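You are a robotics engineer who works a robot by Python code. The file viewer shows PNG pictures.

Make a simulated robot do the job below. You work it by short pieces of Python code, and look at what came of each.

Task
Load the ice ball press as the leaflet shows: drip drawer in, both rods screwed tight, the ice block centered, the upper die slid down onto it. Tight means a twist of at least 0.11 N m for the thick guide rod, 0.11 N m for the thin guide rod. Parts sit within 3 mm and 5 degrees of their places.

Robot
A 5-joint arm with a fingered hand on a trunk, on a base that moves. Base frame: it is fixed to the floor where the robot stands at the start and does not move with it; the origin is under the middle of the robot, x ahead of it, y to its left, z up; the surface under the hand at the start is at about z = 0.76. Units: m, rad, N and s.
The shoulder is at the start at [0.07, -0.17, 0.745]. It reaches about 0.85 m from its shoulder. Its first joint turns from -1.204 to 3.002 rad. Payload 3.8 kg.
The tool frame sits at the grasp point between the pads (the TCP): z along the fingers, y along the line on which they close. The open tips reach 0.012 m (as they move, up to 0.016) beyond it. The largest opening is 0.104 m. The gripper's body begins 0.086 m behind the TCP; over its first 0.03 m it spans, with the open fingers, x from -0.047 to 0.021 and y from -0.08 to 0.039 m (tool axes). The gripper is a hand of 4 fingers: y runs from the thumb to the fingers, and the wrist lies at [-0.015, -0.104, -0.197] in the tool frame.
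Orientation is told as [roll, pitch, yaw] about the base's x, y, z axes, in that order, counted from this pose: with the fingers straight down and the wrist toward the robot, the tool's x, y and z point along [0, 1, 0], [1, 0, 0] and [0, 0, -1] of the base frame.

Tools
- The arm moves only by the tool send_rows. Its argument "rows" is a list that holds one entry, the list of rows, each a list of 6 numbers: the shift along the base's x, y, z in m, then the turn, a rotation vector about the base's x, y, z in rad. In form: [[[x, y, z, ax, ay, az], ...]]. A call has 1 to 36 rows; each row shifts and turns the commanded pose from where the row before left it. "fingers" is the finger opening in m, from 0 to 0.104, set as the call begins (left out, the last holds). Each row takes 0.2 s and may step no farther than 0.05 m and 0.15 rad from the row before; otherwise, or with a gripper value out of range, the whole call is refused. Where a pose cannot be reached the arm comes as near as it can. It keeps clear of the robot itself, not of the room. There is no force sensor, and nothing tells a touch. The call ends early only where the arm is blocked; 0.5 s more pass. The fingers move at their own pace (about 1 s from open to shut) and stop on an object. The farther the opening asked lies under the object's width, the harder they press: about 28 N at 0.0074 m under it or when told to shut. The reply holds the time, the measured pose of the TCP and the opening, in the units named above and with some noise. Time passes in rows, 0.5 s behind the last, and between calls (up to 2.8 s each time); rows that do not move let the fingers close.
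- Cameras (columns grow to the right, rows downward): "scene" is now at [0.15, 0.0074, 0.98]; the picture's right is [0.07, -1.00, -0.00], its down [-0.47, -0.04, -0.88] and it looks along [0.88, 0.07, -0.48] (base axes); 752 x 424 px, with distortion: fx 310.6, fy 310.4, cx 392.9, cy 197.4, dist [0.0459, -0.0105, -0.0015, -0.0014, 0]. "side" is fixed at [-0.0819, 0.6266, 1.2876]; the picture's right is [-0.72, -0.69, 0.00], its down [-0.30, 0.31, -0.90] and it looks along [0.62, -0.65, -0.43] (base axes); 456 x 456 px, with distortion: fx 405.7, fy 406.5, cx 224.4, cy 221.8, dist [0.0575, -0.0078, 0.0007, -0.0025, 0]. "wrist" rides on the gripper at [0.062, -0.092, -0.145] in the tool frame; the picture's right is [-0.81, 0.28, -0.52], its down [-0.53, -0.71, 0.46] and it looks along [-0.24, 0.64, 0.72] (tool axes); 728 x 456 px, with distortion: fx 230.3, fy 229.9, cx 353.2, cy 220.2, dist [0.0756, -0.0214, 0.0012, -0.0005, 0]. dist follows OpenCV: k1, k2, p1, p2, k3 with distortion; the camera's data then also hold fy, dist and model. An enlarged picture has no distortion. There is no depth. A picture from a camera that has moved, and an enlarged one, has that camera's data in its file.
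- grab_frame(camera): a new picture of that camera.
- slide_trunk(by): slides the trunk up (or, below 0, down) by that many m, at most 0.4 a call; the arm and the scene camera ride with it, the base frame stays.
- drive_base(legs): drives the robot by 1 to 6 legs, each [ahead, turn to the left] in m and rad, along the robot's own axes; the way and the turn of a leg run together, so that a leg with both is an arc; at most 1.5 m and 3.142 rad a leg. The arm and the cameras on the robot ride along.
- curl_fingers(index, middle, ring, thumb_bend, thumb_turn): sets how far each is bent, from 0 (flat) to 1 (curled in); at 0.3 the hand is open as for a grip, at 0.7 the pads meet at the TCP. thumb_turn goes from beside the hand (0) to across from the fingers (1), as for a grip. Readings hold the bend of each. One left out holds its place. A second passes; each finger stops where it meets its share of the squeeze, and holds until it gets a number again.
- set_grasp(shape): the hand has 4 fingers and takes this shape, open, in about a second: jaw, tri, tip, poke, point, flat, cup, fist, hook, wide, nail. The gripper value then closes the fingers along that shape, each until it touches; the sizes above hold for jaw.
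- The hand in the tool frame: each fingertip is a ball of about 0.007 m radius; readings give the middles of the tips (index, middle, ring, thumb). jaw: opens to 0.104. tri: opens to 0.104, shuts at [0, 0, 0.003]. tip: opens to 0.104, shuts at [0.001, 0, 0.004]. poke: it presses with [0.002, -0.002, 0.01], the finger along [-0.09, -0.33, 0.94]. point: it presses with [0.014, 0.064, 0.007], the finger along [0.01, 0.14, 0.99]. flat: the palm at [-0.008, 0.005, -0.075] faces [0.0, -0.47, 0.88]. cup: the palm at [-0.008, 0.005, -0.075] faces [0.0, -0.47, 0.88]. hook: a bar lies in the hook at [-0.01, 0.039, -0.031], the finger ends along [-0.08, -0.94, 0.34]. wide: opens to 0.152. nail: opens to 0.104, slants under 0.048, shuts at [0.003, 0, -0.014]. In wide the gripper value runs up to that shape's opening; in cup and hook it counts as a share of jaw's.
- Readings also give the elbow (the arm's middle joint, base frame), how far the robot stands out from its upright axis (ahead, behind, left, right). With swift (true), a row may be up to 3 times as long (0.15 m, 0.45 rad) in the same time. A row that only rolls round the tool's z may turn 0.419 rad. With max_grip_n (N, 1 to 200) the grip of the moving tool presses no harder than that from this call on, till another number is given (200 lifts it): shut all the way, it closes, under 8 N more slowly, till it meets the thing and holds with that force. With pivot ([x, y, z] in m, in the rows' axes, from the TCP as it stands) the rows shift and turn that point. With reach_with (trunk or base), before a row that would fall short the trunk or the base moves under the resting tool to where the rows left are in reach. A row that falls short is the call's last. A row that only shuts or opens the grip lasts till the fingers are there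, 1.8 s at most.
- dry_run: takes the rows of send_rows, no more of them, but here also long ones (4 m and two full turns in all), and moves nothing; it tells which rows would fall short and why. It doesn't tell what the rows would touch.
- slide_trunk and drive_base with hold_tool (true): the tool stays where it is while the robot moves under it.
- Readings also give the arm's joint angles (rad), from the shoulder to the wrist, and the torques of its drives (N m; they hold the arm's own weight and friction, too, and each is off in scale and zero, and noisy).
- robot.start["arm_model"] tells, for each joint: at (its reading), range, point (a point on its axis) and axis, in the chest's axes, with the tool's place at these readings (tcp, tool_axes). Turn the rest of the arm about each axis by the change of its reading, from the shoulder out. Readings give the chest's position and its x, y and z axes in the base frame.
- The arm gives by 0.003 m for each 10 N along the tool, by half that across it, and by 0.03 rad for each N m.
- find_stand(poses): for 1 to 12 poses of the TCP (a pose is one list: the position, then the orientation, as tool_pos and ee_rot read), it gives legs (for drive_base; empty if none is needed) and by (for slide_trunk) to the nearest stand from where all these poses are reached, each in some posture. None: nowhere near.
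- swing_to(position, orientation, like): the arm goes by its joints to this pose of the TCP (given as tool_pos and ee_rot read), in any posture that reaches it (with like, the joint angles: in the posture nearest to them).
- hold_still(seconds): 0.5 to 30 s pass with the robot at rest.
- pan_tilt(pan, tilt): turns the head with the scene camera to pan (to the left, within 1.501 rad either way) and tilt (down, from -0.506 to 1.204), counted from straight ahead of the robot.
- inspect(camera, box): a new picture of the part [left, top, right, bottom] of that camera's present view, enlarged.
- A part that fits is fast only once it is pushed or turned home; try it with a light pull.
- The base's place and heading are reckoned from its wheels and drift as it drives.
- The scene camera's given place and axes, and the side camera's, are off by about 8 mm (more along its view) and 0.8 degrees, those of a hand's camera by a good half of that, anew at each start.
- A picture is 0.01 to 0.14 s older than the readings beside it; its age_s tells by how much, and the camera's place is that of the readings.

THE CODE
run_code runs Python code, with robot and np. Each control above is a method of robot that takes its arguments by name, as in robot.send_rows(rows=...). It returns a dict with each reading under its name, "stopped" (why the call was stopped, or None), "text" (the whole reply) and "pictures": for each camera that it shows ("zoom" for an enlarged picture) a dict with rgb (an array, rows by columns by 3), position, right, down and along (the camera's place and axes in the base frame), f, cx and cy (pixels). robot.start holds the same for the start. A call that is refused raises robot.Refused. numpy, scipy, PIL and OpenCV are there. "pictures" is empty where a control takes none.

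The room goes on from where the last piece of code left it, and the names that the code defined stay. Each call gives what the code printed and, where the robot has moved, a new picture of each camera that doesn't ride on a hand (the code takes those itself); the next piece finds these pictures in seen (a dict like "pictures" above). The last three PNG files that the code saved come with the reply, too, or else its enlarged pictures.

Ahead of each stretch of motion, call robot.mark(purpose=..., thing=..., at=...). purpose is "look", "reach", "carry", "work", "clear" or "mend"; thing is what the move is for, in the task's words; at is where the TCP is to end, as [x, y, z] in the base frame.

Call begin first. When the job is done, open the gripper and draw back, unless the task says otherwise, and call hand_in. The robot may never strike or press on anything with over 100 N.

Request:
begin()

```text
The code runs in /workdir/runs/start0.
clock: 0.0
tool_pos: [0.5985, -0.0145, 0.9832]
ee_rot: [0.0, 0.0, 0.0]
opening: 0.1036
shape: jaw
bend: [0.3, 0.3, 0.3, 0.3, 0.97]
fingertips: [[0.0058, 0.0581, 0.0032], [-0.0111, 0.0585, 0.0033], [-0.0285, 0.0594, 0.0007], [-0.0004, -0.0589, 0.0022]]
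joint angles: [2.217, -0.229, 0.0, 0.332, 0.0, -1.902, 0.229]
joint torques: [14.2, 2.63, 0.61, 3.18, 0.04, 0.67, 0.08]
elbow: [0.3165, -0.0905, 0.966]
trunk travel left (down, up): [-0.197, 0.743]
robot x, y, heading: [-0.0005, 0.0004, 0.004]
stands out: [0.674, 0.272, 0.309, 0.309]
chest position: [0.0001, 0.0001, 0.7454]
chest axes: [[1.0, 0.0, 0.0], [0.0, 1.0, 0.0001], [0.0, -0.0001, 1.0]]
head pan, tilt: [0.075, 0.496]
at 0 s; pictures: scene, side
```

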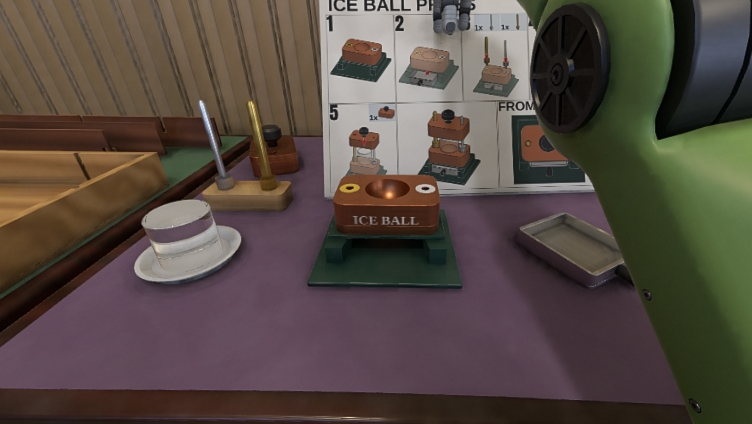

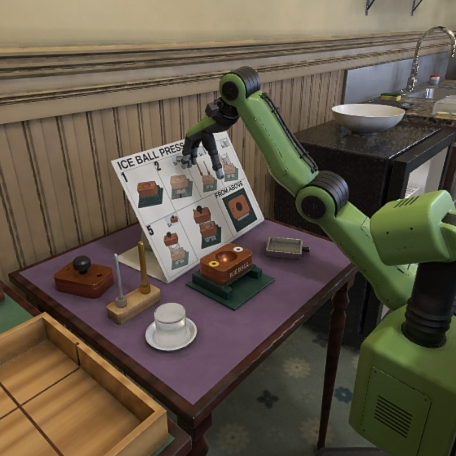

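```python
import numpy as np, cv2
from PIL import Image
print(robot.start.keys())
print(robot.start['arm_model'])
print({k:v for k,v in robot.start.items() if k not in ('pictures','arm_model')})
def save(p,name):
    Image.fromarray(p['rgb']).save(name)
r=robot.inspect(camera='scene',box=[310,0,610,200]); print(r['text']); print({k:v for k,v in r['pictures']['zoom'].items() if k!='rgb'})
save(r['pictures']['zoom'],'a.png')
r=robot.inspect(camera='side',box=[105,125,275,295]); save(r['pictures']['zoom'],'b.png')
r=robot.grab_frame(camera='wrist'); save(r['pictures']['wrist'],'c.png');print({k:v for k,v in r['pictures']['wrist'].items() if k!='rgb'})
```

```text
dict_keys(['stopped', 'text', 'clock', 'tool_pos', 'ee_rot', 'opening', 'shape', 'bend', 'fingertips', 'joint angles', 'joint torques', 'elbow', 'trunk travel left (down, up)', 'robot x, y, heading', 'stands out', 'chest position', 'chest axes', 'head pan, tilt', 'pictures', 'arm_model'])
{'at': [2.21622, -0.22934, 0.0, 0.33126, 0.0, -1.90171, 0.22934], 'range': [[-1.15192, 2.96706], [-0.40143, 2.56563], [0.0, 0.0], [0.03491, 2.51327], [0.0, 0.0], [-2.00713, 2.00713], [-3.00197, 3.00197]], 'point': [[0.07, -0.1004, 0.0001], [0.07, -0.1695, 0.0001], [0.1492, -0.1464, 0.0598], [0.3163, -0.0923, 0.2227], [0.3896, -0.0707, 0.2798], [0.4936, -0.0292, 0.4366], [0.5268, -0.0292, 0.3927]], 'axis': [[0.0, -1.0, 0.0001], [0.6016, -0.0001, -0.7988], [0.0, 0.0, 0.0], [0.1815, -0.9738, 0.1368], [0.0, 0.0, 0.0], [0.1815, -0.9738, 0.1368], [0.6019, 0.0, -0.7986]], 'slides': [False, False, False, False, False, False, False], 'tcp': [0.5981, -0.0142, 0.2394], 'tool_axes': [[0.0, 1.0, 0.0], [1.0, 0.0, 0.0001], [0.0001, 0.0, -1.0]]}
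{'stopped': None, 'text': 'clock: 0.0\ntool_pos: [0.5985, -0.0145, 0.9832]\nee_rot: [0.0, 0.0, 0.0]\nopening: 0.1036\nshape: jaw\nbend: [0.3, 0.3, 0.3, 0.3, 0.97]\nfingertips: [[0.0058, 0.0581, 0.0032], [-0.0111, 0.0585, 0.0033], [-0.0285, 0.0594, 0.0007], [-0.0004, -0.0589, 0.0022]]\njoint angles: [2.217, -0.229, 0.0, 0.332, 0.0, -1.902, 0.229]\njoint torques: [14.2, 2.63, 0.61, 3.18, 0.04, 0.67, 0.08]\nelbow: [0.3165, -0.0905, 0.966]\ntrunk travel left (down, up): [-0.197, 0.743]\nrobot x, y, heading: [-0.0005, 0.0004, 0.004]\nstands out: [0.674, 0.272, 0.309, 0.309]\nchest position: [0.0001, 0.0001, 0.7454]\nchest axes: [[1.0, 0.0, 0.0], [0.0, 1.0, 0.0001], [0.0, -0.0001, 1.0]]\nhead pan, tilt: [0.075, 0.496]', 'clock': 0.0, 'tool_pos': [0.5985, -0.0145, 0.9832], 'ee_rot': [0.0, 0.0, 0.0], 'opening': 0.1036, 'shape': 'jaw', 'bend': [0.3, 0.3, 0.3, 0.3, 0.97], 'fingertips': [[0.0058, 0.0581, 0.0032], [-0.0111, 0.0585, 0.0033], [-0.0285, 0.0594, 0.0007], [-0.0004, -0.0589, 0.0022]], 'joint angles': [2.217, -0.229, 0.0, 0.332, 0.0, -1.902, 0.229], 'joint torques': [14.2, 2.63, 0.61, 3.18, 0.04, 0.67, 0.08], 'elbow': [0.3165, -0.0905, 0.966], 'trunk travel left (down, up)': [-0.197, 0.743], 'robot x, y, heading': [-0.0005, 0.0004, 0.004], 'stands out': [0.674, 0.272, 0.309, 0.309], 'chest position': [0.0001, 0.0001, 0.7454], 'chest axes': [[1.0, 0.0, 0.0], [0.0, 1.0, 0.0001], [0.0, -0.0001, 1.0]], 'head pan, tilt': [0.075, 0.496]}
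2.14 times; it has an f, cx and cy of its own
{'position': array([0.15  , 0.0074, 0.98  ]), 'right': array([ 7.410e-02, -9.972e-01, -1.000e-04]), 'down': array([-0.4745, -0.0352, -0.8796]), 'along': array([ 0.8771,  0.0653, -0.4758]), 'f': 665.3, 'cx': 235.6, 'cy': 414.5, 'age_s': 0.037}
{'position': array([0.5052, 0.0473, 1.1284]), 'right': array([ 0.2756, -0.8107,  0.5166]), 'down': array([-0.7131, -0.5328, -0.4558]), 'along': array([ 0.6447, -0.2427, -0.7249]), 'f': 230.3, 'cx': 353.2, 'cy': 220.2, 'fy': 229.9, 'dist': array([ 0.0756, -0.0214,  0.0012, -0.0005,  0.    ]), 'model': 'radial', 'age_s': 0.035}
at 0 s; pictures: a.png, b.png, c.png
```

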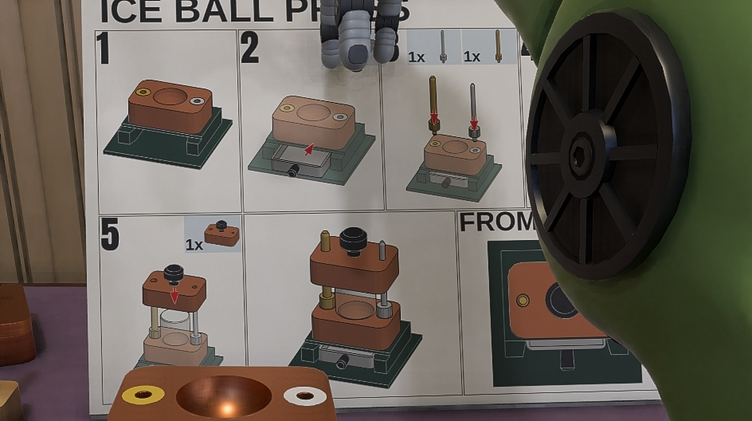

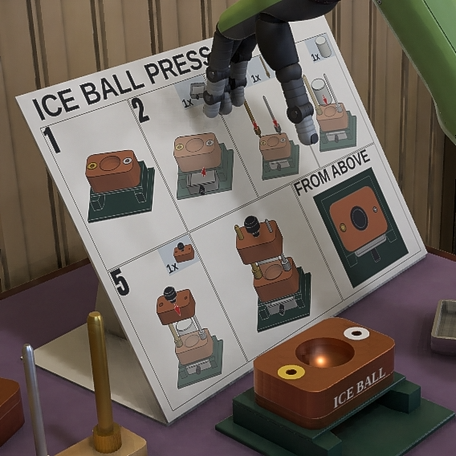

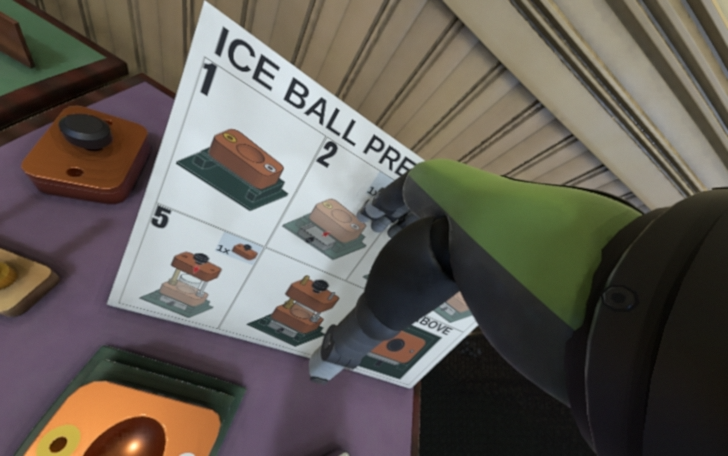

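```python
def zoom(cam,box,name=None):
    p=robot.inspect(camera=cam,box=box)['pictures']['zoom']
    if name: save(p,name)
    return p
Z={}
Z['l1']=zoom('scene',[395,10,535,100],'a.png')
Z['l2']=zoom('scene',[410,95,600,200],'b.png')
Z['l3']=zoom('side',[190,130,270,240],'c.png')
```

```text
at 0 s; pictures: a.png, b.png, c.png
```

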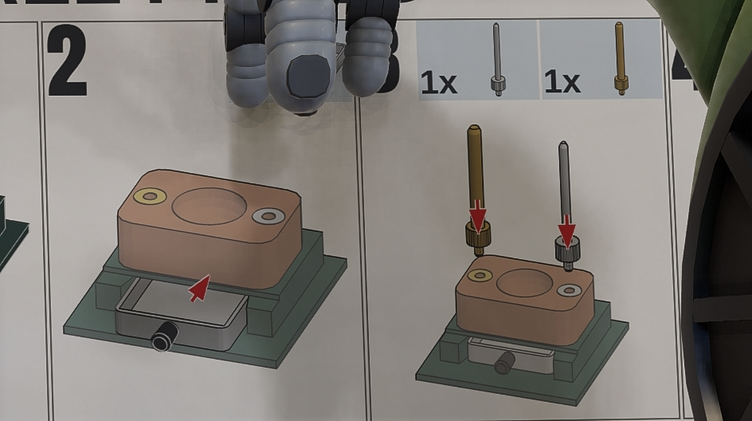

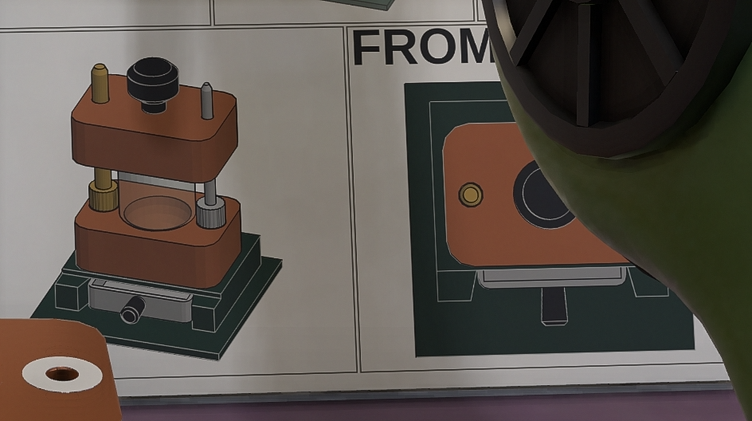

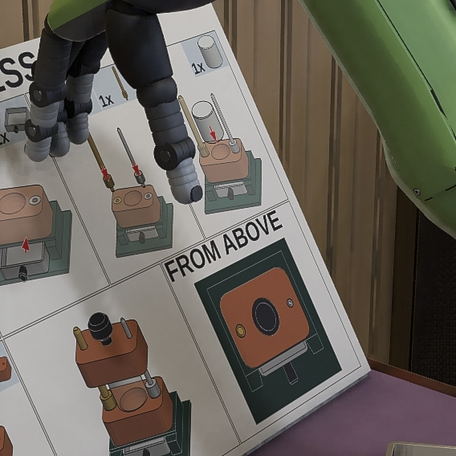

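```python
Z['press']=zoom('scene',[290,160,480,300],'a.png')
Z['drawer']=zoom('scene',[505,195,655,300],'b.png')
Z['rods']=zoom('scene',[170,90,320,220],'c.png')
```

```text
at 0 s; pictures: a.png, b.png, c.png
```

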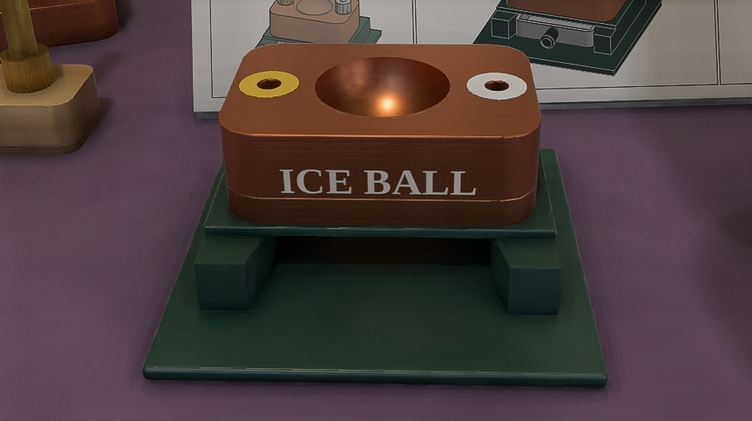

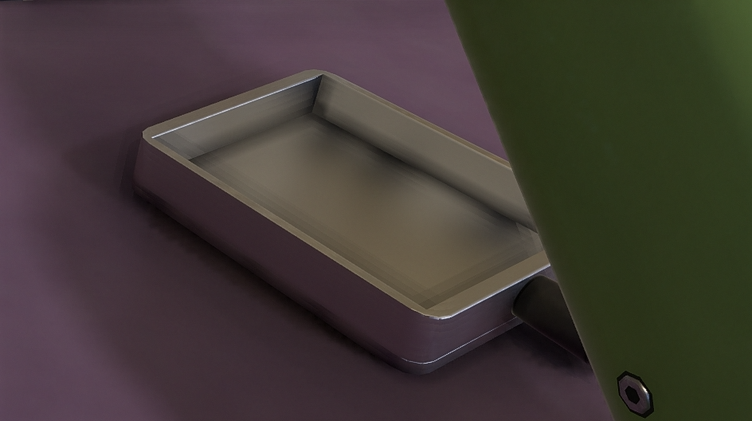

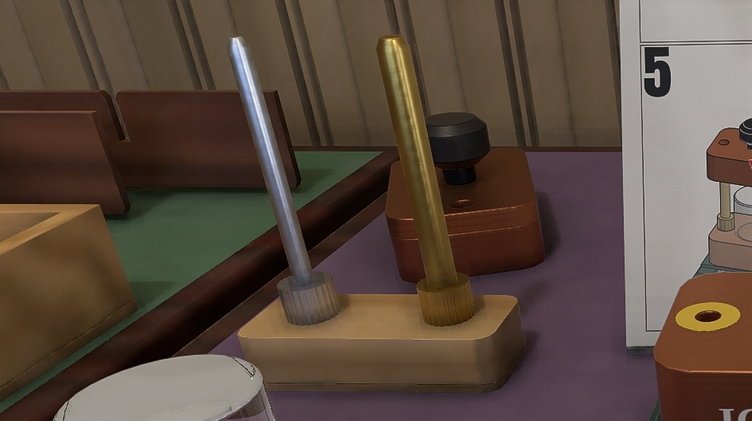

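```python
Z['spress']=zoom('side',[180,225,280,325],'a.png')
Z['sdrawer']=zoom('side',[250,210,326,286],'b.png')
Z['srods']=zoom('side',[50,230,170,350],'c.png')
```

```text
at 0 s; pictures: a.png, b.png, c.png
```

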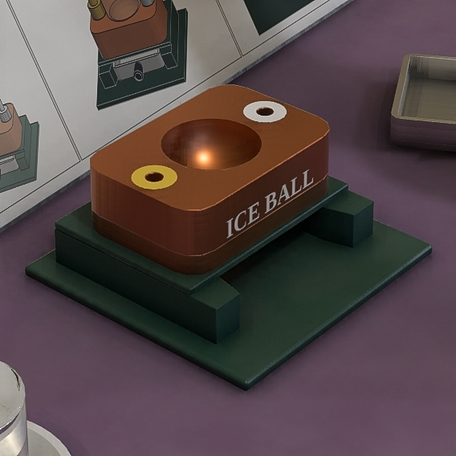

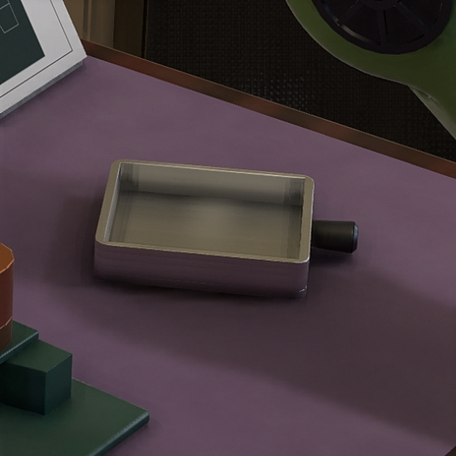

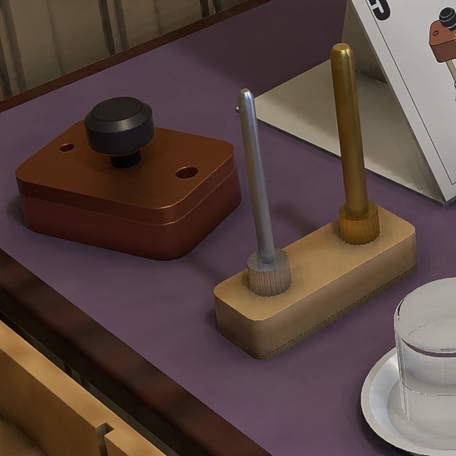

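```python
import pickle
Z['scene0']=robot.start['pictures']['scene'];Z['side0']=robot.start['pictures']['side']
Z['ice']=zoom('scene',[125,190,255,295],'a.png')
Z['sice']=zoom('side',[135,285,211,361],'b.png')
Z['sdie']=zoom('side',[46,238,122,314],'c.png')
for k in Z: print(k,Z[k]['rgb'].shape,{a:b for a,b in Z[k].items() if a!='rgb'})
```

```text
l1 (421, 752, 3) {'position': array([0.15  , 0.0074, 0.98  ]), 'right': array([ 7.410e-02, -9.972e-01, -1.000e-04]), 'down': array([-0.4745, -0.0352, -0.8796]), 'along': array([ 0.8771,  0.0653, -0.4758]), 'f': 1482.1, 'cx': 35.7, 'cy': 879.1, 'age_s': 0.037}
l2 (421, 752, 3) {'position': array([0.15  , 0.0074, 0.98  ]), 'right': array([ 7.410e-02, -9.972e-01, -1.000e-04]), 'down': array([-0.4745, -0.0352, -0.8796]), 'along': array([ 0.8771,  0.0653, -0.4758]), 'f': 1248.2, 'cx': -68.2, 'cy': 409.3, 'age_s': 0.037}
l3 (456, 456, 3) {'position': array([-0.0819,  0.6266,  1.2876]), 'right': array([-0.723 , -0.6908,  0.    ]), 'down': array([-0.2963,  0.3101, -0.9034]), 'along': array([ 0.6241, -0.6531, -0.4289]), 'f': 1687.6, 'cx': 204.5, 'cy': 380.3, 'age_s': 0.077}
press (421, 752, 3) {'position': array([0.15  , 0.0074, 0.98  ]), 'right': array([ 7.410e-02, -9.972e-01, -1.000e-04]), 'down': array([-0.4745, -0.0352, -0.8796]), 'along': array([ 0.8771,  0.0653, -0.4758]), 'f': 935.6, 'cx': 399.0, 'cy': 112.4, 'age_s': 0.037}
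drawer (421, 752, 3) {'position': array([0.15  , 0.0074, 0.98  ]), 'right': array([ 7.410e-02, -9.972e-01, -1.000e-04]), 'down': array([-0.4745, -0.0352, -0.8796]), 'along': array([ 0.8771,  0.0653, -0.4758]), 'f': 1252.3, 'cx': -364.9, 'cy': 9.5, 'age_s': 0.037}
rods (421, 752, 3) {'position': array([0.15  , 0.0074, 0.98  ]), 'right': array([ 7.410e-02, -9.972e-01, -1.000e-04]), 'down': array([-0.4745, -0.0352, -0.8796]), 'along': array([ 0.8771,  0.0653, -0.4758]), 'f': 1012.3, 'cx': 848.5, 'cy': 346.8, 'age_s': 0.037}
spress (456, 456, 3) {'position': array([-0.0819,  0.6266,  1.2876]), 'right': array([-0.723 , -0.6908,  0.    ]), 'down': array([-0.2963,  0.3101, -0.9034]), 'along': array([ 0.6241, -0.6531, -0.4289]), 'f': 1850.7, 'cx': 202.1, 'cy': -13.3, 'age_s': 0.077}
sdrawer (456, 456, 3) {'position': array([-0.0819,  0.6266,  1.2876]), 'right': array([-0.723 , -0.6908,  0.    ]), 'down': array([-0.2963,  0.3101, -0.9034]), 'along': array([ 0.6241, -0.6531, -0.4289]), 'f': 2439.3, 'cx': -153.9, 'cy': 71.0, 'age_s': 0.077}
srods (456, 456, 3) {'position': array([-0.0819,  0.6266,  1.2876]), 'right': array([-0.723 , -0.6908,  0.    ]), 'down': array([-0.2963,  0.3101, -0.9034]), 'along': array([ 0.6241, -0.6531, -0.4289]), 'f': 1556.2, 'cx': 661.2, 'cy': -30.9, 'age_s': 0.077}
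scene0 (424, 752, 3) {'position': array([0.15  , 0.0074, 0.98  ]), 'right': array([ 7.410e-02, -9.972e-01, -1.000e-04]), 'down': array([-0.4745, -0.0352, -0.8796]), 'along': array([ 0.8771,  0.0653, -0.4758]), 'f': 310.6, 'cx': 392.9, 'cy': 197.4, 'fy': 310.4, 'dist': array([ 0.0459, -0.0105, -0.0015, -0.0014,  0.    ]), 'model': 'radial', 'age_s': 0.037}
side0 (456, 456, 3) {'position': array([-0.0819,  0.6266,  1.2876]), 'right': array([-0.723 , -0.6908,  0.    ]), 'down': array([-0.2963,  0.3101, -0.9034]), 'along': array([ 0.6241, -0.6531, -0.4289]), 'f': 405.7, 'cx': 224.4, 'cy': 221.8, 'fy': 406.5, 'dist': array([ 0.0575, -0.0078,  0.0007, -0.0025,  0.    ]), 'model': 'radial', 'age_s': 0.077}
ice (421, 752, 3) {'position': array([0.15  , 0.0074, 0.98  ]), 'right': array([ 7.410e-02, -9.972e-01, -1.000e-04]), 'down': array([-0.4745, -0.0352, -0.8796]), 'along': array([ 0.8771,  0.0653, -0.4758]), 'f': 1258.4, 'cx': 1178.2, 'cy': 29.4, 'age_s': 0.037}
sice (456, 456, 3) {'position': array([-0.0819,  0.6266,  1.2876]), 'right': array([-0.723 , -0.6908,  0.    ]), 'down': array([-0.2963,  0.3101, -0.9034]), 'along': array([ 0.6241, -0.6531, -0.4289]), 'f': 2444.5, 'cx': 535.1, 'cy': -376.4, 'age_s': 0.077}
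sdie (456, 456, 3) {'position': array([-0.0819,  0.6266,  1.2876]), 'right': array([-0.723 , -0.6908,  0.    ]), 'down': array([-0.2963,  0.3101, -0.9034]), 'along': array([ 0.6241, -0.6531, -0.4289]), 'f': 2455.0, 'cx': 1067.4, 'cy': -96.4, 'age_s': 0.077}
at 0 s; pictures: a.png, b.png, c.png
```

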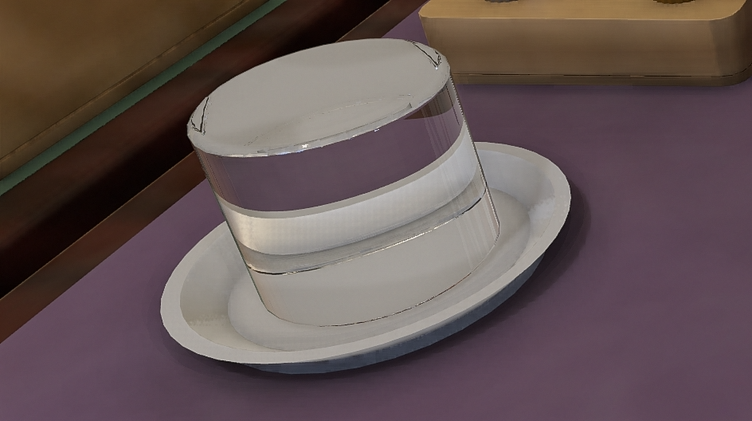

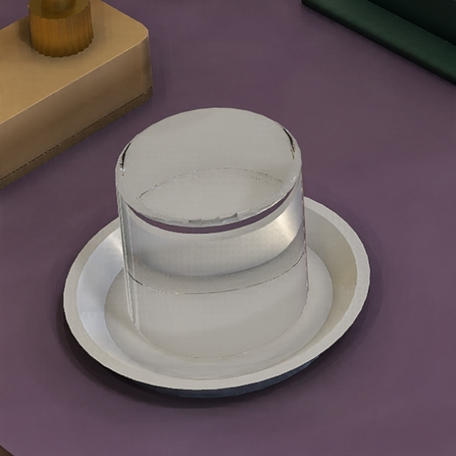

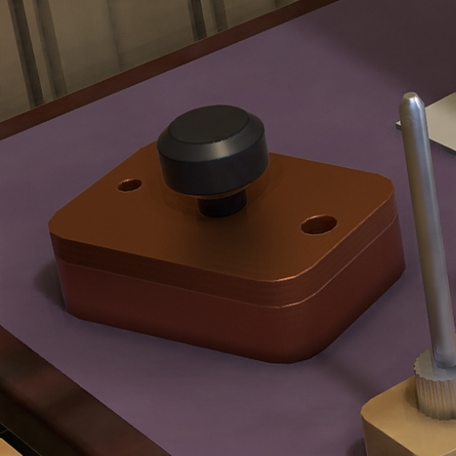

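```python
from scipy.spatial.transform import Rotation as Rot
from scipy.optimize import least_squares
np.set_printoptions(precision=4,suppress=True,linewidth=160)
def camR(p): 
    R=np.array([p['right'],p['down'],p['along']]).T
    u,s,vt=np.linalg.svd(R); return u@vt
def Kof(p): return np.array([[p['f'],0,p['cx']],[0,p.get('fy',p['f']),p['cy']],[0,0,1.]])
def nray(p,uv):
    x=cv2.undistortPoints(np.array([[uv]],float),Kof(p),np.array(p.get('dist',np.zeros(5)),float))[0,0]
    return np.array([x[0],x[1],1.])
def ray(p,uv):
    d=camR(p)@nray(p,uv); return np.array(p['position']),d/np.linalg.norm(d)
def proj(p,X):
    X=np.atleast_2d(X); Xc=(X-np.array(p['position']))@camR(p)
    return cv2.projectPoints(Xc.astype(float),np.zeros(3),np.zeros(3),Kof(p),np.array(p.get('dist',np.zeros(5)),float))[0][:,0]
def onz(p,uv,z):
    o,d=ray(p,uv); return o+d*(z-o[2])/d[2]
def tri(*obs):
    A=np.zeros((3,3));b=np.zeros(3);rs=[ray(p,uv) for p,uv in obs]
    for o,d in rs:
        M=np.eye(3)-np.outer(d,d);A+=M;b+=M@o
    X=np.linalg.solve(A,b)
    return X,[round(float(np.linalg.norm(np.cross(X-o,d))),4) for o,d in rs]
pairs={
'yellow':(('press',(268.5,83.5)),('spress',(154,177))),
'white':(('press',(497,85.5)),('spress',(264.5,111))),
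'plateFL':(('press',(143,372)),('spress',(247,385))),
'plateFR':(('press',(607,379)),('spress',(432,246))),
'railLtopouter':(('press',(194,265)),('spress',(217,309))),
'railLtopinner':(('press',(247,266)),('spress',(239,294))),
'railRtopinner':(('press',(509,268)),('spress',(354,214))),
'railRtopouter':(('press',(562,269)),('spress',(374,202))),
'railRbotinner':(('press',(508,313)),('spress',(354,248))),
'railLbotouter':(('press',(199,309)),('spress',(217,343))),
'thintop':(('rods',(236,38)),('srods',(246,90))),
'thicktop':(('rods',(389,36)),('srods',(342,45))),
'knobtop':(('rods',(451,119)),('sdie',(208,124))),
'diebig':(('rods',(461,203)),('sdie',(319,225))),
'icetop':(('ice',(319,97)),('sice',(209,166))),
'drawerinBL':(('drawer',(152,137)),('sdrawer',(107,241))),
'drawerinBR':(('drawer',(324,75)),('sdrawer',(121,164))),
'drawerinFL':(('drawer',(423,309)),('sdrawer',(299,258))),
}
for k,(a,b) in pairs.items():
    print(k,*tri((Z[a[0]],a[1]),(Z[b[0]],b[1])))
```

```text
yellow [0.4708 0.0822 0.8167] [0.0, 0.0]
white [ 0.478  -0.0065  0.8152] [0.0003, 0.0003]
plateFL [0.3807 0.1112 0.7535] [0.0018, 0.0018]
plateFR [ 0.3936 -0.046   0.749 ] [0.0017, 0.0017]
railLtopouter [0.4112 0.0996 0.7754] [0.0015, 0.0015]
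railLtopinner [0.4141 0.0813 0.7735] [0.0013, 0.0013]
railRtopinner [ 0.4199 -0.0121  0.7733] [0.0011, 0.0011]
railRtopouter [ 0.4222 -0.0311  0.7715] [0.0006, 0.0006]
railRbotinner [ 0.4196 -0.0128  0.7527] [0.0009, 0.0009]
railLbotouter [0.4109 0.0997 0.7559] [0.0017, 0.0017]
thintop [0.5396 0.2784 0.8971] [0.0002, 0.0002]
thicktop [0.5428 0.2175 0.8981] [0.0003, 0.0003]
knobtop [0.6987 0.2747 0.82  ] [0.0004, 0.0004]
diebig [0.6574 0.2578 0.7856] [0.0001, 0.0001]
icetop [0.415  0.2527 0.8084] [0.0012, 0.0012]
drawerinBL [ 0.4803 -0.1271  0.7624] [0.0003, 0.0003]
drawerinBR [ 0.5268 -0.1971  0.7584] [0.0013, 0.0013]
drawerinFL [ 0.414  -0.1784  0.7575] [0.0009, 0.0009]
at 0 s; pictures: none, as the robot has not moved
```

```python
AM=robot.start['arm_model']
AX=np.array(AM['axis']);PT=np.array(AM['point']);Q0=np.array(AM['at']);RNG=np.array(AM['range'])
J=[0,1,3,5,6]
for j in J: AX[j]/=np.linalg.norm(AX[j])
R0=np.array([[0,1,0],[1,0,0],[0,0,-1.]]).T
TCP0=np.array(AM['tcp'])
def rodr(a,t):
    K=np.array([[0,-a[2],a[1]],[a[2],0,-a[0]],[-a[1],a[0],0]]);return np.eye(3)+np.sin(t)*K+(1-np.cos(t))*K@K
def Rz(t): return rodr([0,0,1],t)
def Ry(t): return rodr([0,1,0],t)
def Rx(t): return rodr([1,0,0],t)
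def fk(q5,full=False):
    R=np.eye(3);t=np.zeros(3);pts=[];axs=[]
    for j,q in zip(J,q5):
        pts.append(R@PT[j]+t);axs.append(R@AX[j])
        Rj=rodr(AX[j],q-Q0[j]); t=t+R@(PT[j]-Rj@PT[j]); R=R@Rj
    if full: return R@TCP0+t,R@R0,np.array(pts),np.array(axs)
    return R@TCP0+t,R@R0
def eul2R(e): return Rot.from_euler('xyz',e).as_matrix()@R0
def R2eul(R): return Rot.from_matrix(R@R0.T).as_euler('xyz')
print(fk(np.zeros(5),True))
for rows in ([[0,0,0,0,0,0.1]]*10,[[0,0,0,0,0,-0.1]]*10,[[0,0,-0.02,0,0,0]]*10,[[-0.02,0,0,0,0,0]]*10,[[0,0.02,0,0,0,0]]*10,[[0,-0.02,0,0,0,0]]*10):
    r=robot.dry_run(rows=[rows]); print(rows[0],r['text']); 
print(r.keys())
```

```text
(array([ 0.0349, -0.1547, -0.8432]), array([[-0.0001,  0.7986, -0.6018],
       [ 1.    , -0.0001, -0.0002],
       [-0.0002, -0.6018, -0.7986]]), array([[ 0.07  , -0.1004,  0.0001],
       [ 0.07  , -0.1695,  0.0001],
       [ 0.0997, -0.1695, -0.3394],
       [ 0.0701, -0.1696, -0.6228],
       [ 0.0702, -0.1696, -0.6778]]), array([[ 0.    , -1.    ,  0.0001],
       [-1.    , -0.    , -0.0001],
       [ 0.    , -1.    ,  0.0002],
       [ 0.    , -1.    ,  0.0002],
       [ 0.0001, -0.0002, -1.    ]]))
[0, 0, 0, 0, 0, 0.1] would fall short: row 1, 2, 3, 4, 5, 6, 7, 8, 9, 10 (row 1: the arm is stretched; short by 0.001 m and 0.087 rad; no clear posture reaches the last pose from here; with reach_with the robot looks for a place from which the rows are in reach)
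fingertips at the last pose, as now bent (base frame): [[0.624, 0.038, 0.981], [0.639, 0.029, 0.98], [0.654, 0.02, 0.984], [0.566, -0.064, 0.982]]
[0, 0, 0, 0, 0, -0.1] would fall short: row 2, 3, 4, 5, 6, 7, 8, 9, 10 (row 2: joint 3 at its end (1 is at the shoulder); short by 0.002 m and 0.122 rad; no clear posture reaches the last pose from here; with reach_with the robot looks for a place from which the rows are in reach)
fingertips at the last pose, as now bent (base frame): [[0.635, -0.06, 0.981], [0.621, -0.07, 0.98], [0.606, -0.079, 0.984], [0.566, 0.035, 0.982]]
[0, 0, -0.02, 0, 0, 0] would fall short: row 1, 2, 3, 4, 5, 6, 7, 8, 9, 10 (row 1: the arm is stretched; short by 0.017 m and 0.0 rad; no clear posture reaches the last pose from here; with reach_with the robot looks for a place from which the rows are in reach)
fingertips at the last pose, as now bent (base frame): [[0.656, -0.008, 0.781], [0.657, -0.025, 0.78], [0.657, -0.042, 0.784], [0.539, -0.014, 0.782]]
[-0.02, 0, 0, 0, 0, 0] would fall short: row 1, 2, 3, 4, 5, 6, 7, 8, 9, 10 (row 1: joint 4 at its end (1 is at the shoulder); short by 0.011 m and 0.017 rad; no clear posture reaches the last pose from here; with reach_with the robot looks for a place from which the rows are in reach)
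fingertips at the last pose, as now bent (base frame): [[0.456, -0.008, 0.981], [0.457, -0.025, 0.98], [0.457, -0.042, 0.984], [0.339, -0.014, 0.982]]
[0, 0.02, 0, 0, 0, 0] would fall short: row 1, 2, 3, 4, 5, 6, 7, 8, 9, 10 (row 1: the arm is stretched; short by 0.01 m and 0.0 rad; no clear posture reaches the last pose from here; with reach_with the robot looks for a place from which the rows are in reach)
fingertips at the last pose, as now bent (base frame): [[0.656, 0.192, 0.981], [0.657, 0.175, 0.98], [0.657, 0.158, 0.984], [0.539, 0.186, 0.982]]
[0, -0.02, 0, 0, 0, 0] would fall short: row 4, 5 (row 4: joint 4 at its end (1 is at the shoulder); short by 0.021 m and 0.017 rad; no clear posture reaches the last pose from here; with reach_with the robot looks for a place from which the rows are in reach)
fingertips at the last pose, as now bent (base frame): [[0.656, -0.208, 0.981], [0.657, -0.225, 0.98], [0.657, -0.242, 0.984], [0.539, -0.214, 0.982]]
dict_keys(['stopped', 'text', 'would fall short', 'fingertips at the last pose, as now bent (base frame)', 'pictures'])
at 0 s; pictures: scene, side
```

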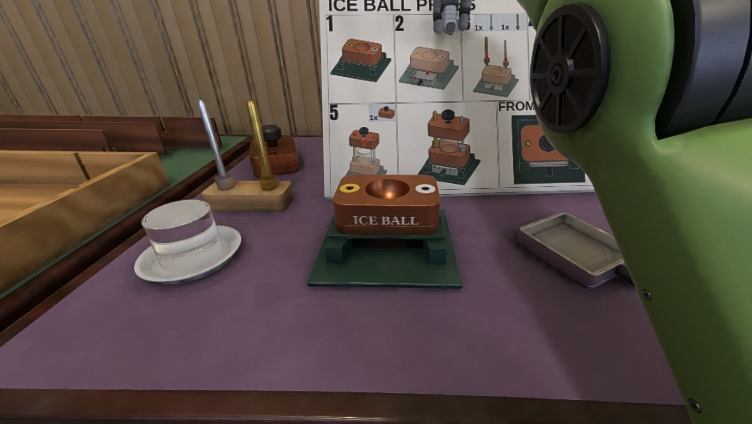

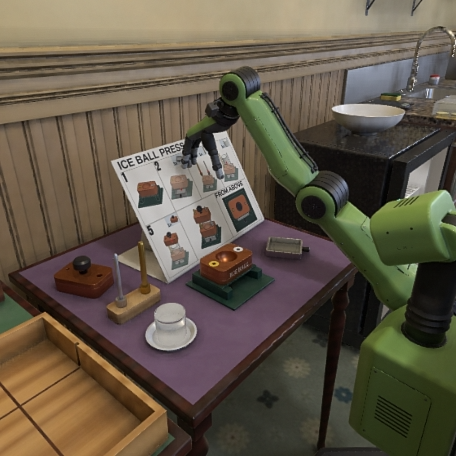

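```python
import time
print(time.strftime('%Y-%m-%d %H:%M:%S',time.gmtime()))
Z['shand']=zoom('side',[168,100,250,182],'a.png')
Z['hand']=zoom('scene',[390,0,515,70],'b.png')
Z['sarm']=zoom('side',[160,50,456,346],'c.png')
for d in (0.002,0.004,0.006,0.008,0.012):
    print(d,robot.dry_run(rows=[[[0,0,-d,0,0,0]]])['would fall short'])
for d in (0.02,0.04,0.06,0.08):
    print(d,robot.dry_run(rows=[[[0,0,0,0,0,d]]])['would fall short'])
r=robot.grab_frame(camera='scene');print(r.keys(),r['text'])
```

```text
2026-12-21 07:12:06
Traceback (most recent call last):
  File "code8", line 7, in <module>
    print(d,robot.dry_run(rows=[[[0,0,-d,0,0,0]]])['would fall short'])
            ~~~~~~~~~~~~~~~~~~~~~~~~~~~~~~~~~~~~~~^^^^^^^^^^^^^^^^^^^^
KeyError: 'would fall short'
at 0 s; pictures: scene, side, a.png, b.png, c.png
```

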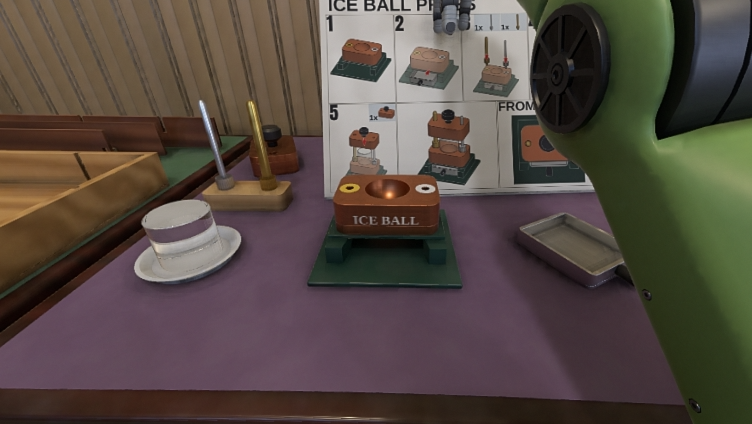

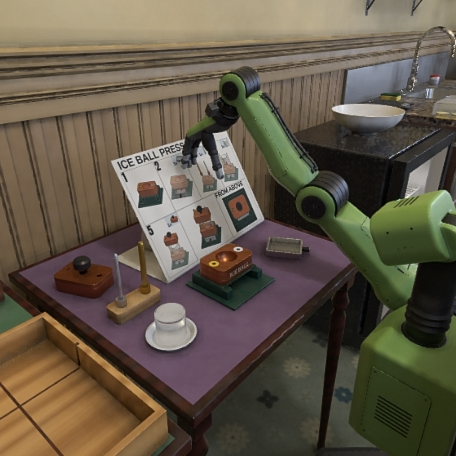

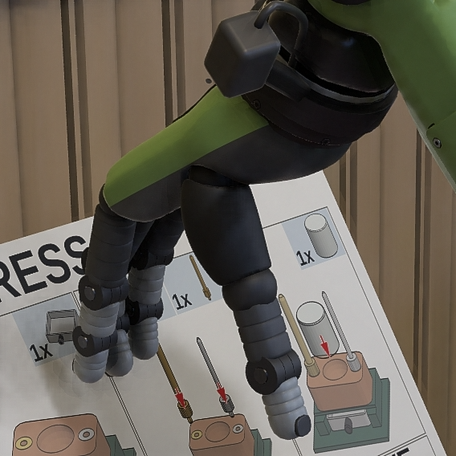

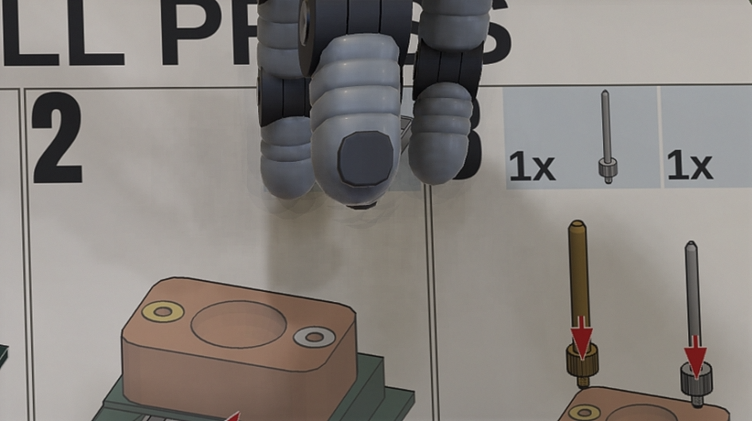

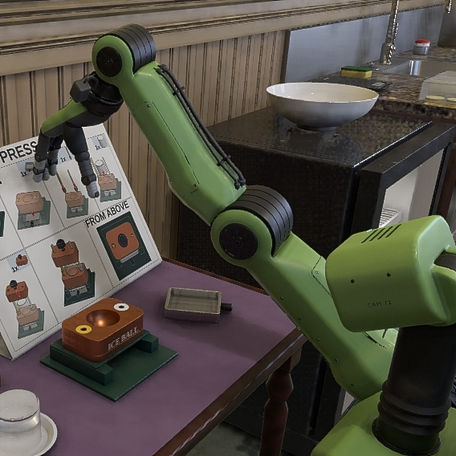

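```python
def dr(rows):
    r=robot.dry_run(rows=[np.array(rows).tolist()]); return r['text'].split('\n')[0]
for d in (0.002,0.004,0.006,0.008,0.012):
    print(d,dr([[0,0,-d,0,0,0]]))
for d in (0.02,0.04,0.06,0.08):
    print(d,dr([[0,0,0,0,0,d]]))
r=robot.grab_frame(camera='scene');print(r.keys(),r['text'])
SH=np.array([0.07,-0.1695,0.0001])
p_,R_,pts_,ax_=fk(np.zeros(5),True)
Wt=R_.T@(pts_[3]-p_); At=R_.T@ax_[4]; print('wrist in tool',Wt,'roll axis',At)
E0=pts_[2]-SH; F0=pts_[3]-pts_[2]; print(E0,F0)
L1=np.linalg.norm(E0);L2=np.linalg.norm(F0)
LO=RNG[J,0];HI=RNG[J,1]
print(robot.find_stand(poses=[[0.47,0.08,0.9,0,0,0]])['text'])
```

```text
0.002 every row is in reach
0.004 every row is in reach
0.006 every row is in reach
0.008 would fall short: row 1 (row 1: the arm is stretched; short by 0.005 m and 0.0 rad; no clear posture reaches the last pose from here; with reach_with the robot looks for a place from which the rows are in reach)
0.012 would fall short: row 1 (row 1: the arm is stretched; short by 0.01 m and 0.0 rad; no clear posture reaches the last pose from here; with reach_with the robot looks for a place from which the rows are in reach)
0.02 every row is in reach
0.04 every row is in reach
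0.06 every row is in reach
0.08 every row is in reach
dict_keys(['stopped', 'text', 'taken', 'pictures']) taken
wrist in tool [-0.015  -0.1045 -0.1972] roll axis [-0.      0.6019  0.7986]
[ 0.0297 -0.     -0.3395] [-0.0295 -0.0001 -0.2834]
legs: None
by: None
at 0 s; pictures: scene, side
```

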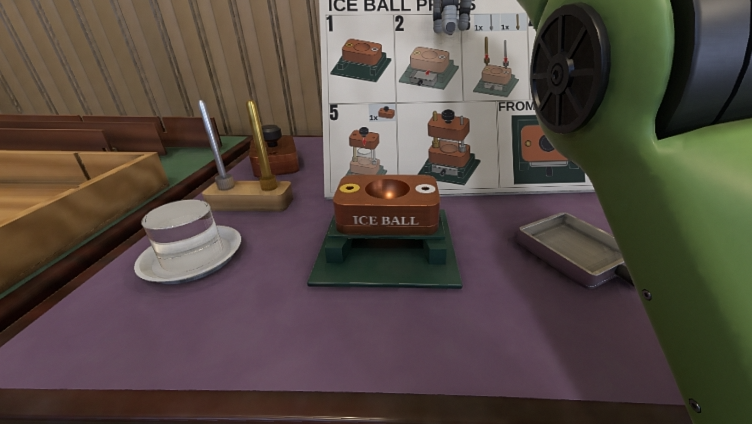

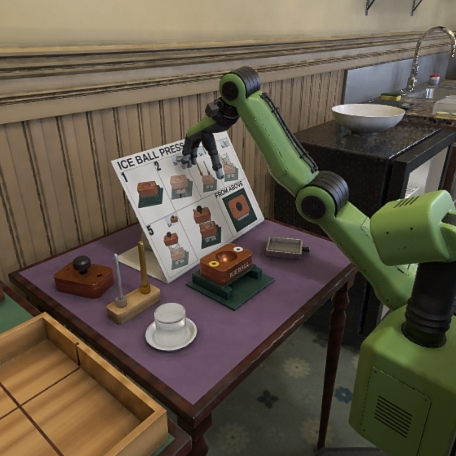

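```python
RZ0=R_.copy()
def wrap(a): return (a+np.pi)%(2*np.pi)-np.pi
def Rarm(q1,q2): return rodr([0,-1,0],q1)@rodr([-1,0,0],q2)
def fkc(q):
    R=Rarm(q[0],q[1]);E=SH+R@E0;R=R@rodr([0,-1,0],q[2]);W=E+R@F0
    R=R@rodr([0,-1,0],q[3])@rodr([0,0,-1],q[4])@RZ0
    return W-R@Wt,R,E,W
print(fkc(Q0[J])[:2],fk(Q0[J]))
PH=np.linspace(0,2*np.pi,1441)
def ik_zfree(pxy,R,margin=0.03):
    """all postures that put the TCP over pxy (chest axes) with orientation R; returns (q, tcp z in chest frame)"""
    w=R@Wt; Wxy=np.array(pxy[:2])+w[:2]-SH[:2]; a=R@At
    b1=np.cross(a,[0,1,0.]); b1/=np.linalg.norm(b1); b2=np.cross(a,b1)
    def ev(ph,br):
        n=np.outer(np.cos(ph),b1)+np.outer(np.sin(ph),b2)   # elbow axis
        c2=np.clip(-n[:,1],-1,1); q2=br*np.arccos(c2); s2=np.sin(q2)+1e-12
        # n = Ry(-q1) @ (0,-c2,s2)
        q1=np.arctan2(-n[:,0]/s2,n[:,2]/s2)
        v=np.stack([np.full_like(q2,E0[0]),s2*E0[2],c2*E0[2]],1)
        E=np.stack([np.cos(q1)*v[:,0]-np.sin(q1)*v[:,2],v[:,1],np.sin(q1)*v[:,0]+np.cos(q1)*v[:,2]],1)
        Wz=-(n[:,0]*Wxy[0]+n[:,1]*Wxy[1])/(n[:,2]+1e-12)
        W=np.stack([np.full_like(q2,Wxy[0]),np.full_like(q2,Wxy[1]),Wz],1)
        return np.linalg.norm(W-E,axis=1)-L2,q1,q2,E,W
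    out=[]
    for br in (1,-1):
        f=ev(PH,br)[0]
        for i in np.where((f[:-1]*f[1:]<0))[0]:
            lo,hi=PH[i],PH[i+1];flo=f[i]
            for _ in range(3):
                g=np.linspace(lo,hi,33);ff=ev(g,br)[0];k=np.where(ff[:-1]*ff[1:]<=0)[0]
                if not len(k):break
                lo,hi=g[k[0]],g[k[0]+1]
            ff,q1,q2,E,W=[x[0] for x in ev(np.array([(lo+hi)/2]),br)]
            if abs(ff)>1e-3: continue
            Ra=Rarm(q1,q2);F=Ra.T@(W-E)
            q4=wrap(np.arctan2(F[0],-F[2])-np.arctan2(F0[0],-F0[2]))
            aa=Ra.T@a; q6=wrap(np.arctan2(aa[0],-aa[2])-q4)
            M=(Ra@rodr([0,-1,0],q4+q6)).T@R@RZ0.T; q7=-np.arctan2(M[1,0],M[0,0])
            q=np.array([q1,q2,q4,q6,q7])
            if np.all(q>LO+margin) and np.all(q<HI-margin): out.append((q,W[2]-w[2]))
    return out
print(ik_zfree([0.5981,-0.0142],R0))
def tochest(p,base):
    return Rz(-base[2])@(np.array([p[0],p[1],0])-np.array([base[0],base[1],0]))
def scan(p,base,yaws=range(-180,180,15),Rl=np.eye(3)):
    pc=tochest(p,base)
    for y in yaws:
        R=Rz(np.radians(y)-base[2])@R0@Rl
        for q,z in ik_zfree(pc,R):
            cz=p[2]-z
            if 0.55<cz<1.488: print('  yaw',y,'chest z %.3f'%cz,q.round(2))
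for th in (0,30):
  for nm,p in dict(drawer=(0.43,-0.21,0.76),press=(0.474,0.038,0.88),rod=(0.543,0.2175,0.87),ice=(0.415,0.253,0.79),die=(0.70,0.275,0.81)).items():
    print(th,nm);scan(p,(0,0,np.radians(th)))
```

```text
(array([ 0.5981, -0.0144,  0.2394]), array([[ 0.    ,  1.    ,  0.    ],
       [ 1.    , -0.    , -0.0001],
       [-0.0001,  0.    , -1.    ]])) (array([ 0.5981, -0.0142,  0.2394]), array([[ 0.,  1.,  0.],
       [ 1.,  0.,  0.],
       [ 0.,  0., -1.]]))
[(array([ 2.2167, -0.2294,  0.3303, -1.9011,  0.2294]), np.float64(0.23930363591917028))]
0 drawer
  yaw -15 chest z 1.089 [ 0.07  0.18  2.39 -1.84  0.31]
  yaw 30 chest z 1.003 [-0.62  2.43  2.35 -0.3   2.06]
  yaw 45 chest z 0.987 [-0.56  2.39  2.26 -0.02  1.83]
  yaw 60 chest z 0.947 [-0.47  2.41  2.16  0.3   1.68]
0 press
  yaw -180 chest z 1.365 [ 0.92 -0.37  0.27 -1.84 -2.77]
  yaw 30 chest z 1.452 [ 0.04 -0.35  1.41 -0.91 -0.61]
0 rod
0 ice
0 die
30 drawer
  yaw -135 chest z 1.477 [ 0.41  0.3   0.21 -1.24  2.67]
  yaw -120 chest z 1.395 [-0.01  0.36  1.23 -1.76  2.52]
  yaw -60 chest z 1.208 [-0.45  0.7   2.22 -1.87  1.85]
  yaw -45 chest z 1.213 [-0.57  0.78  2.25 -1.65  1.75]
  yaw -30 chest z 1.219 [-0.7   0.89  2.25 -1.41  1.69]
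  yaw 15 chest z 1.285 [-0.83  0.95  1.94 -0.56  1.15]
  yaw 30 chest z 1.270 [-0.92  1.13  1.93 -0.36  1.13]
  yaw 45 chest z 1.260 [-0.99  1.27  1.88 -0.15  1.06]
  yaw 60 chest z 1.251 [-1.04  1.41  1.83  0.05  0.97]
  yaw 75 chest z 1.240 [-1.1   1.54  1.77  0.24  0.86]
30 press
  yaw 60 chest z 1.114 [-0.59  2.46  2.36 -0.29  2.09]
  yaw 75 chest z 1.095 [-0.53  2.41  2.27 -0.01  1.87]
  yaw 90 chest z 0.944 [-0.17  2.52  2.07  0.62  1.9 ]
  yaw 90 chest z 1.042 [-0.4   2.44  2.16  0.35  1.74]
30 rod
  yaw 45 chest z 1.148 [ 0.55 -0.16  1.86 -1.78 -0.22]
30 ice
  yaw -150 chest z 1.272 [ 0.92 -0.32  0.3  -1.87 -2.82]
  yaw 60 chest z 1.287 [ 0.06 -0.35  1.68 -1.18 -0.6 ]
30 die
at 0 s; pictures: none, as the robot has not moved
```

```python
Z['sbase']=zoom('side',[280,280,456,456],'a.png')
Z['stable']=zoom('side',[0,130,400,456],'b.png')
s0=Z['side0'];c0=Z['scene0']
for nm,uv in dict(FL=(192,408),FR=(357,266),BL=(10,274),BR=(264,219)).items(): print(nm,onz(s0,uv,0.745))
for uv in ((0,390),(376,396),(680,404),(0,416),(376,420)): print(onz(c0,uv,0.745))
print('leaflet bottom',onz(c0,(325,197),0.745),onz(c0,(594,193),0.745),onz(s0,(165,283),0.745),onz(s0,(264,221),0.745))
w=robot.grab_frame(camera='wrist')['pictures']['wrist'];Z['wrist0']=w
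print('leaflet top left',tri((w,(206,2)),(s0,(111,161))))
print('leaflet bot left',tri((w,(108,304)),(s0,(165,283)),(c0,(325,197))))
print('leaflet bot right',tri((w,(411,388)),(s0,(264,221))))
```

```text
FL [0.2724 0.3293 0.745 ]
FR [ 0.2857 -0.2436  0.745 ]
BL [0.8795 0.3705 0.745 ]
BR [ 0.6313 -0.3012  0.745 ]
[0.2693 0.3003 0.745 ]
[0.2808 0.0293 0.745 ]
[ 0.2937 -0.184   0.745 ]
[0.2532 0.2803 0.745 ]
[0.2655 0.0274 0.745 ]
leaflet bottom [0.5765 0.1473 0.745 ] [ 0.6213 -0.2816  0.745 ] [0.5767 0.1403 0.745 ] [ 0.622  -0.2896  0.745 ]
leaflet top left (array([0.6966, 0.1713, 1.0224]), [0.0011, 0.0011])
leaflet bot left (array([0.5476, 0.1481, 0.761 ]), [0.01, 0.0112, 0.0099])
leaflet bot right (array([ 0.5904, -0.26  ,  0.7702]), [0.0084, 0.0084])
at 0 s; pictures: a.png, b.png
```

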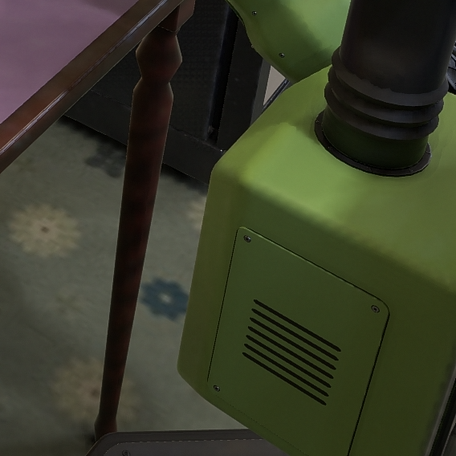

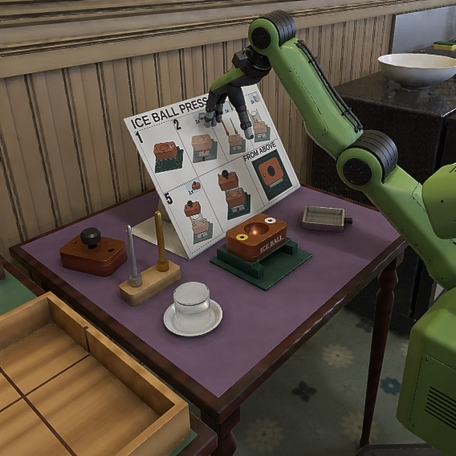

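```python
for z in (0.15,0.25,0.35):
    print(z,[onz(Z['sbase'],uv,z)[:2] for uv in ((86,455),(101,436),(120,431),(236,431))])
print('leg foot',onz(Z['sbase'],(104,440),0.0))
import matplotlib; matplotlib.use('Agg'); import matplotlib.pyplot as plt
def manifold(R,nphi=720,n4=80,margin=0.05):
    a=R@At;w=R@Wt
    b1=np.cross(a,[0,1,0.]); b1/=np.linalg.norm(b1); b2=np.cross(a,b1);out=[]
    q4=np.linspace(LO[2]+margin,HI[2]-margin,n4)
    for ph in np.linspace(0,2*np.pi,nphi,endpoint=False)+1e-3:
        n=np.cos(ph)*b1+np.sin(ph)*b2
        for br in (1,-1):
            q2=br*np.arccos(np.clip(-n[1],-1,1));s2=np.sin(q2);q1=np.arctan2(-n[0]/s2,n[2]/s2)
            if not(LO[0]+margin<q1<HI[0]-margin and LO[1]+margin<q2<HI[1]-margin):continue
            Ra=Rarm(q1,q2);aa=Ra.T@a;t=np.arctan2(aa[0],-aa[2]);q6=wrap(t-q4)
            M=(Ra@rodr([0,-1,0],t)).T@R@RZ0.T; q7=-np.arctan2(M[1,0],M[0,0])
            if abs(q7)>3-margin: continue
            F=np.stack([np.cos(q4)*F0[0]-np.sin(q4)*F0[2],0*q4,np.sin(q4)*F0[0]+np.cos(q4)*F0[2]],1)
            P=SH+(E0+F)@Ra.T-w;ok=np.abs(q6)<2.007-margin
            out+= [np.r_[p,q1,q2,a4,a6,q7] for p,a4,a6 in zip(P[ok],q4[ok],q6[ok])]
    return np.array(out)
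fig,axs=plt.subplots(3,4,figsize=(16,12))
for ax,y in zip(axs.ravel(),(-150,-120,-90,-60,-30,-10,10,30,60,90,120,150)):
    m=manifold(Rz(np.radians(y))@R0,n4=40); 
    if len(m):
        m=m[(m[:,2]>-0.68)&(m[:,2]<0.0)]
        s=ax.scatter(-m[:,1],m[:,0],c=m[:,2],s=3,vmin=-0.68,vmax=0,cmap='turbo')
    ax.set_title(str(y));ax.set_xlim(-0.4,1);ax.set_ylim(-0.4,0.9);ax.grid();ax.set_aspect('equal')
plt.colorbar(s);plt.tight_layout();plt.savefig('a.png',dpi=80)
```

```text
0.15 [array([ 0.2813, -0.1319]), array([ 0.2816, -0.1638]), array([ 0.2691, -0.1845]), array([ 0.1719, -0.2774])]
0.25 [array([ 0.2494, -0.0652]), array([ 0.2497, -0.0943]), array([ 0.2382, -0.1132]), array([ 0.1496, -0.1979])]
0.35 [array([0.2175, 0.0015]), array([ 0.2177, -0.0249]), array([ 0.2074, -0.0419]), array([ 0.1272, -0.1185])]
leg foot [ 0.3237 -0.2659  0.    ]
Traceback (most recent call last):
  File "code12", line 4, in <module>
    import matplotlib; matplotlib.use('Agg'); import matplotlib.pyplot as plt
    ^^^^^^^^^^^^^^^^^
ModuleNotFoundError: No module named 'matplotlib'
at 0 s; pictures: none, as the robot has not moved
```

```python
def manifold(R,nphi=720,n4=80,margin=0.05):
    a=R@At;w=R@Wt
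    b1=np.cross(a,[0,1,0.]); b1/=np.linalg.norm(b1); b2=np.cross(a,b1);out=[]
    q4=np.linspace(LO[2]+margin,HI[2]-margin,n4)
    for ph in np.linspace(0,2*np.pi,nphi,endpoint=False)+1e-3:
        n=np.cos(ph)*b1+np.sin(ph)*b2
        for br in (1,-1):
            q2=br*np.arccos(np.clip(-n[1],-1,1));s2=np.sin(q2);q1=np.arctan2(-n[0]/s2,n[2]/s2)
            if not(LO[0]+margin<q1<HI[0]-margin and LO[1]+margin<q2<HI[1]-margin):continue
            Ra=Rarm(q1,q2);aa=Ra.T@a;t=np.arctan2(aa[0],-aa[2]);q6=wrap(t-q4)
            M=(Ra@rodr([0,-1,0],t)).T@R@RZ0.T; q7=-np.arctan2(M[1,0],M[0,0])
            if abs(q7)>3-margin: continue
            F=np.stack([np.cos(q4)*F0[0]-np.sin(q4)*F0[2],0*q4,np.sin(q4)*F0[0]+np.cos(q4)*F0[2]],1)
            P=SH+(E0+F)@Ra.T-w;ok=np.abs(q6)<2.007-margin
            out+= [np.r_[p,q1,q2,a4,a6,q7] for p,a4,a6 in zip(P[ok],q4[ok],q6[ok])]
    return np.array(out).reshape(-1,8)
def panel(xy,val,vmin,vmax,title,S=280):
    im=np.full((int(1.3*S),int(1.4*S),3),255,np.uint8)
    def px(x,y): return (int((-y+0.4)*S),int((0.9-x)*S))
    for g in np.arange(-1,1.01,0.2):
        c=(0,0,0) if abs(g)<1e-6 else (200,200,200)
        cv2.line(im,px(g,1),px(g,-1),c,1);cv2.line(im,px(1,g),px(-1,g),c,1)
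    if len(xy):
        cols=cv2.applyColorMap(np.clip((val-vmin)/(vmax-vmin)*255,0,255).astype(np.uint8)[:,None],cv2.COLORMAP_TURBO)[:,0,::-1]
        for (x,y),c in zip(xy,cols): cv2.circle(im,px(x,y),1,tuple(int(v) for v in c),-1)
    cv2.circle(im,px(*SH[:2]),4,(255,0,255),-1)
    cv2.putText(im,title,(5,20),0,0.6,(0,0,0),2);cv2.rectangle(im,(0,0),im.shape[1::-1],(0,0,0),2)
    return im
ims=[]
for y in (-150,-120,-90,-60,-30,-10,10,30,60,90,120,150):
    m=manifold(Rz(np.radians(y))@R0,nphi=1440,n4=80); m=m[(m[:,2]>-0.70)&(m[:,2]<0.1)]
    ims.append(panel(m[:,:2],m[:,2],-0.7,0.1,str(y)))
Image.fromarray(np.vstack([np.hstack(ims[i*4:i*4+4]) for i in range(3)])).save('a.png')
```

```text
at 0 s; pictures: a.png
```

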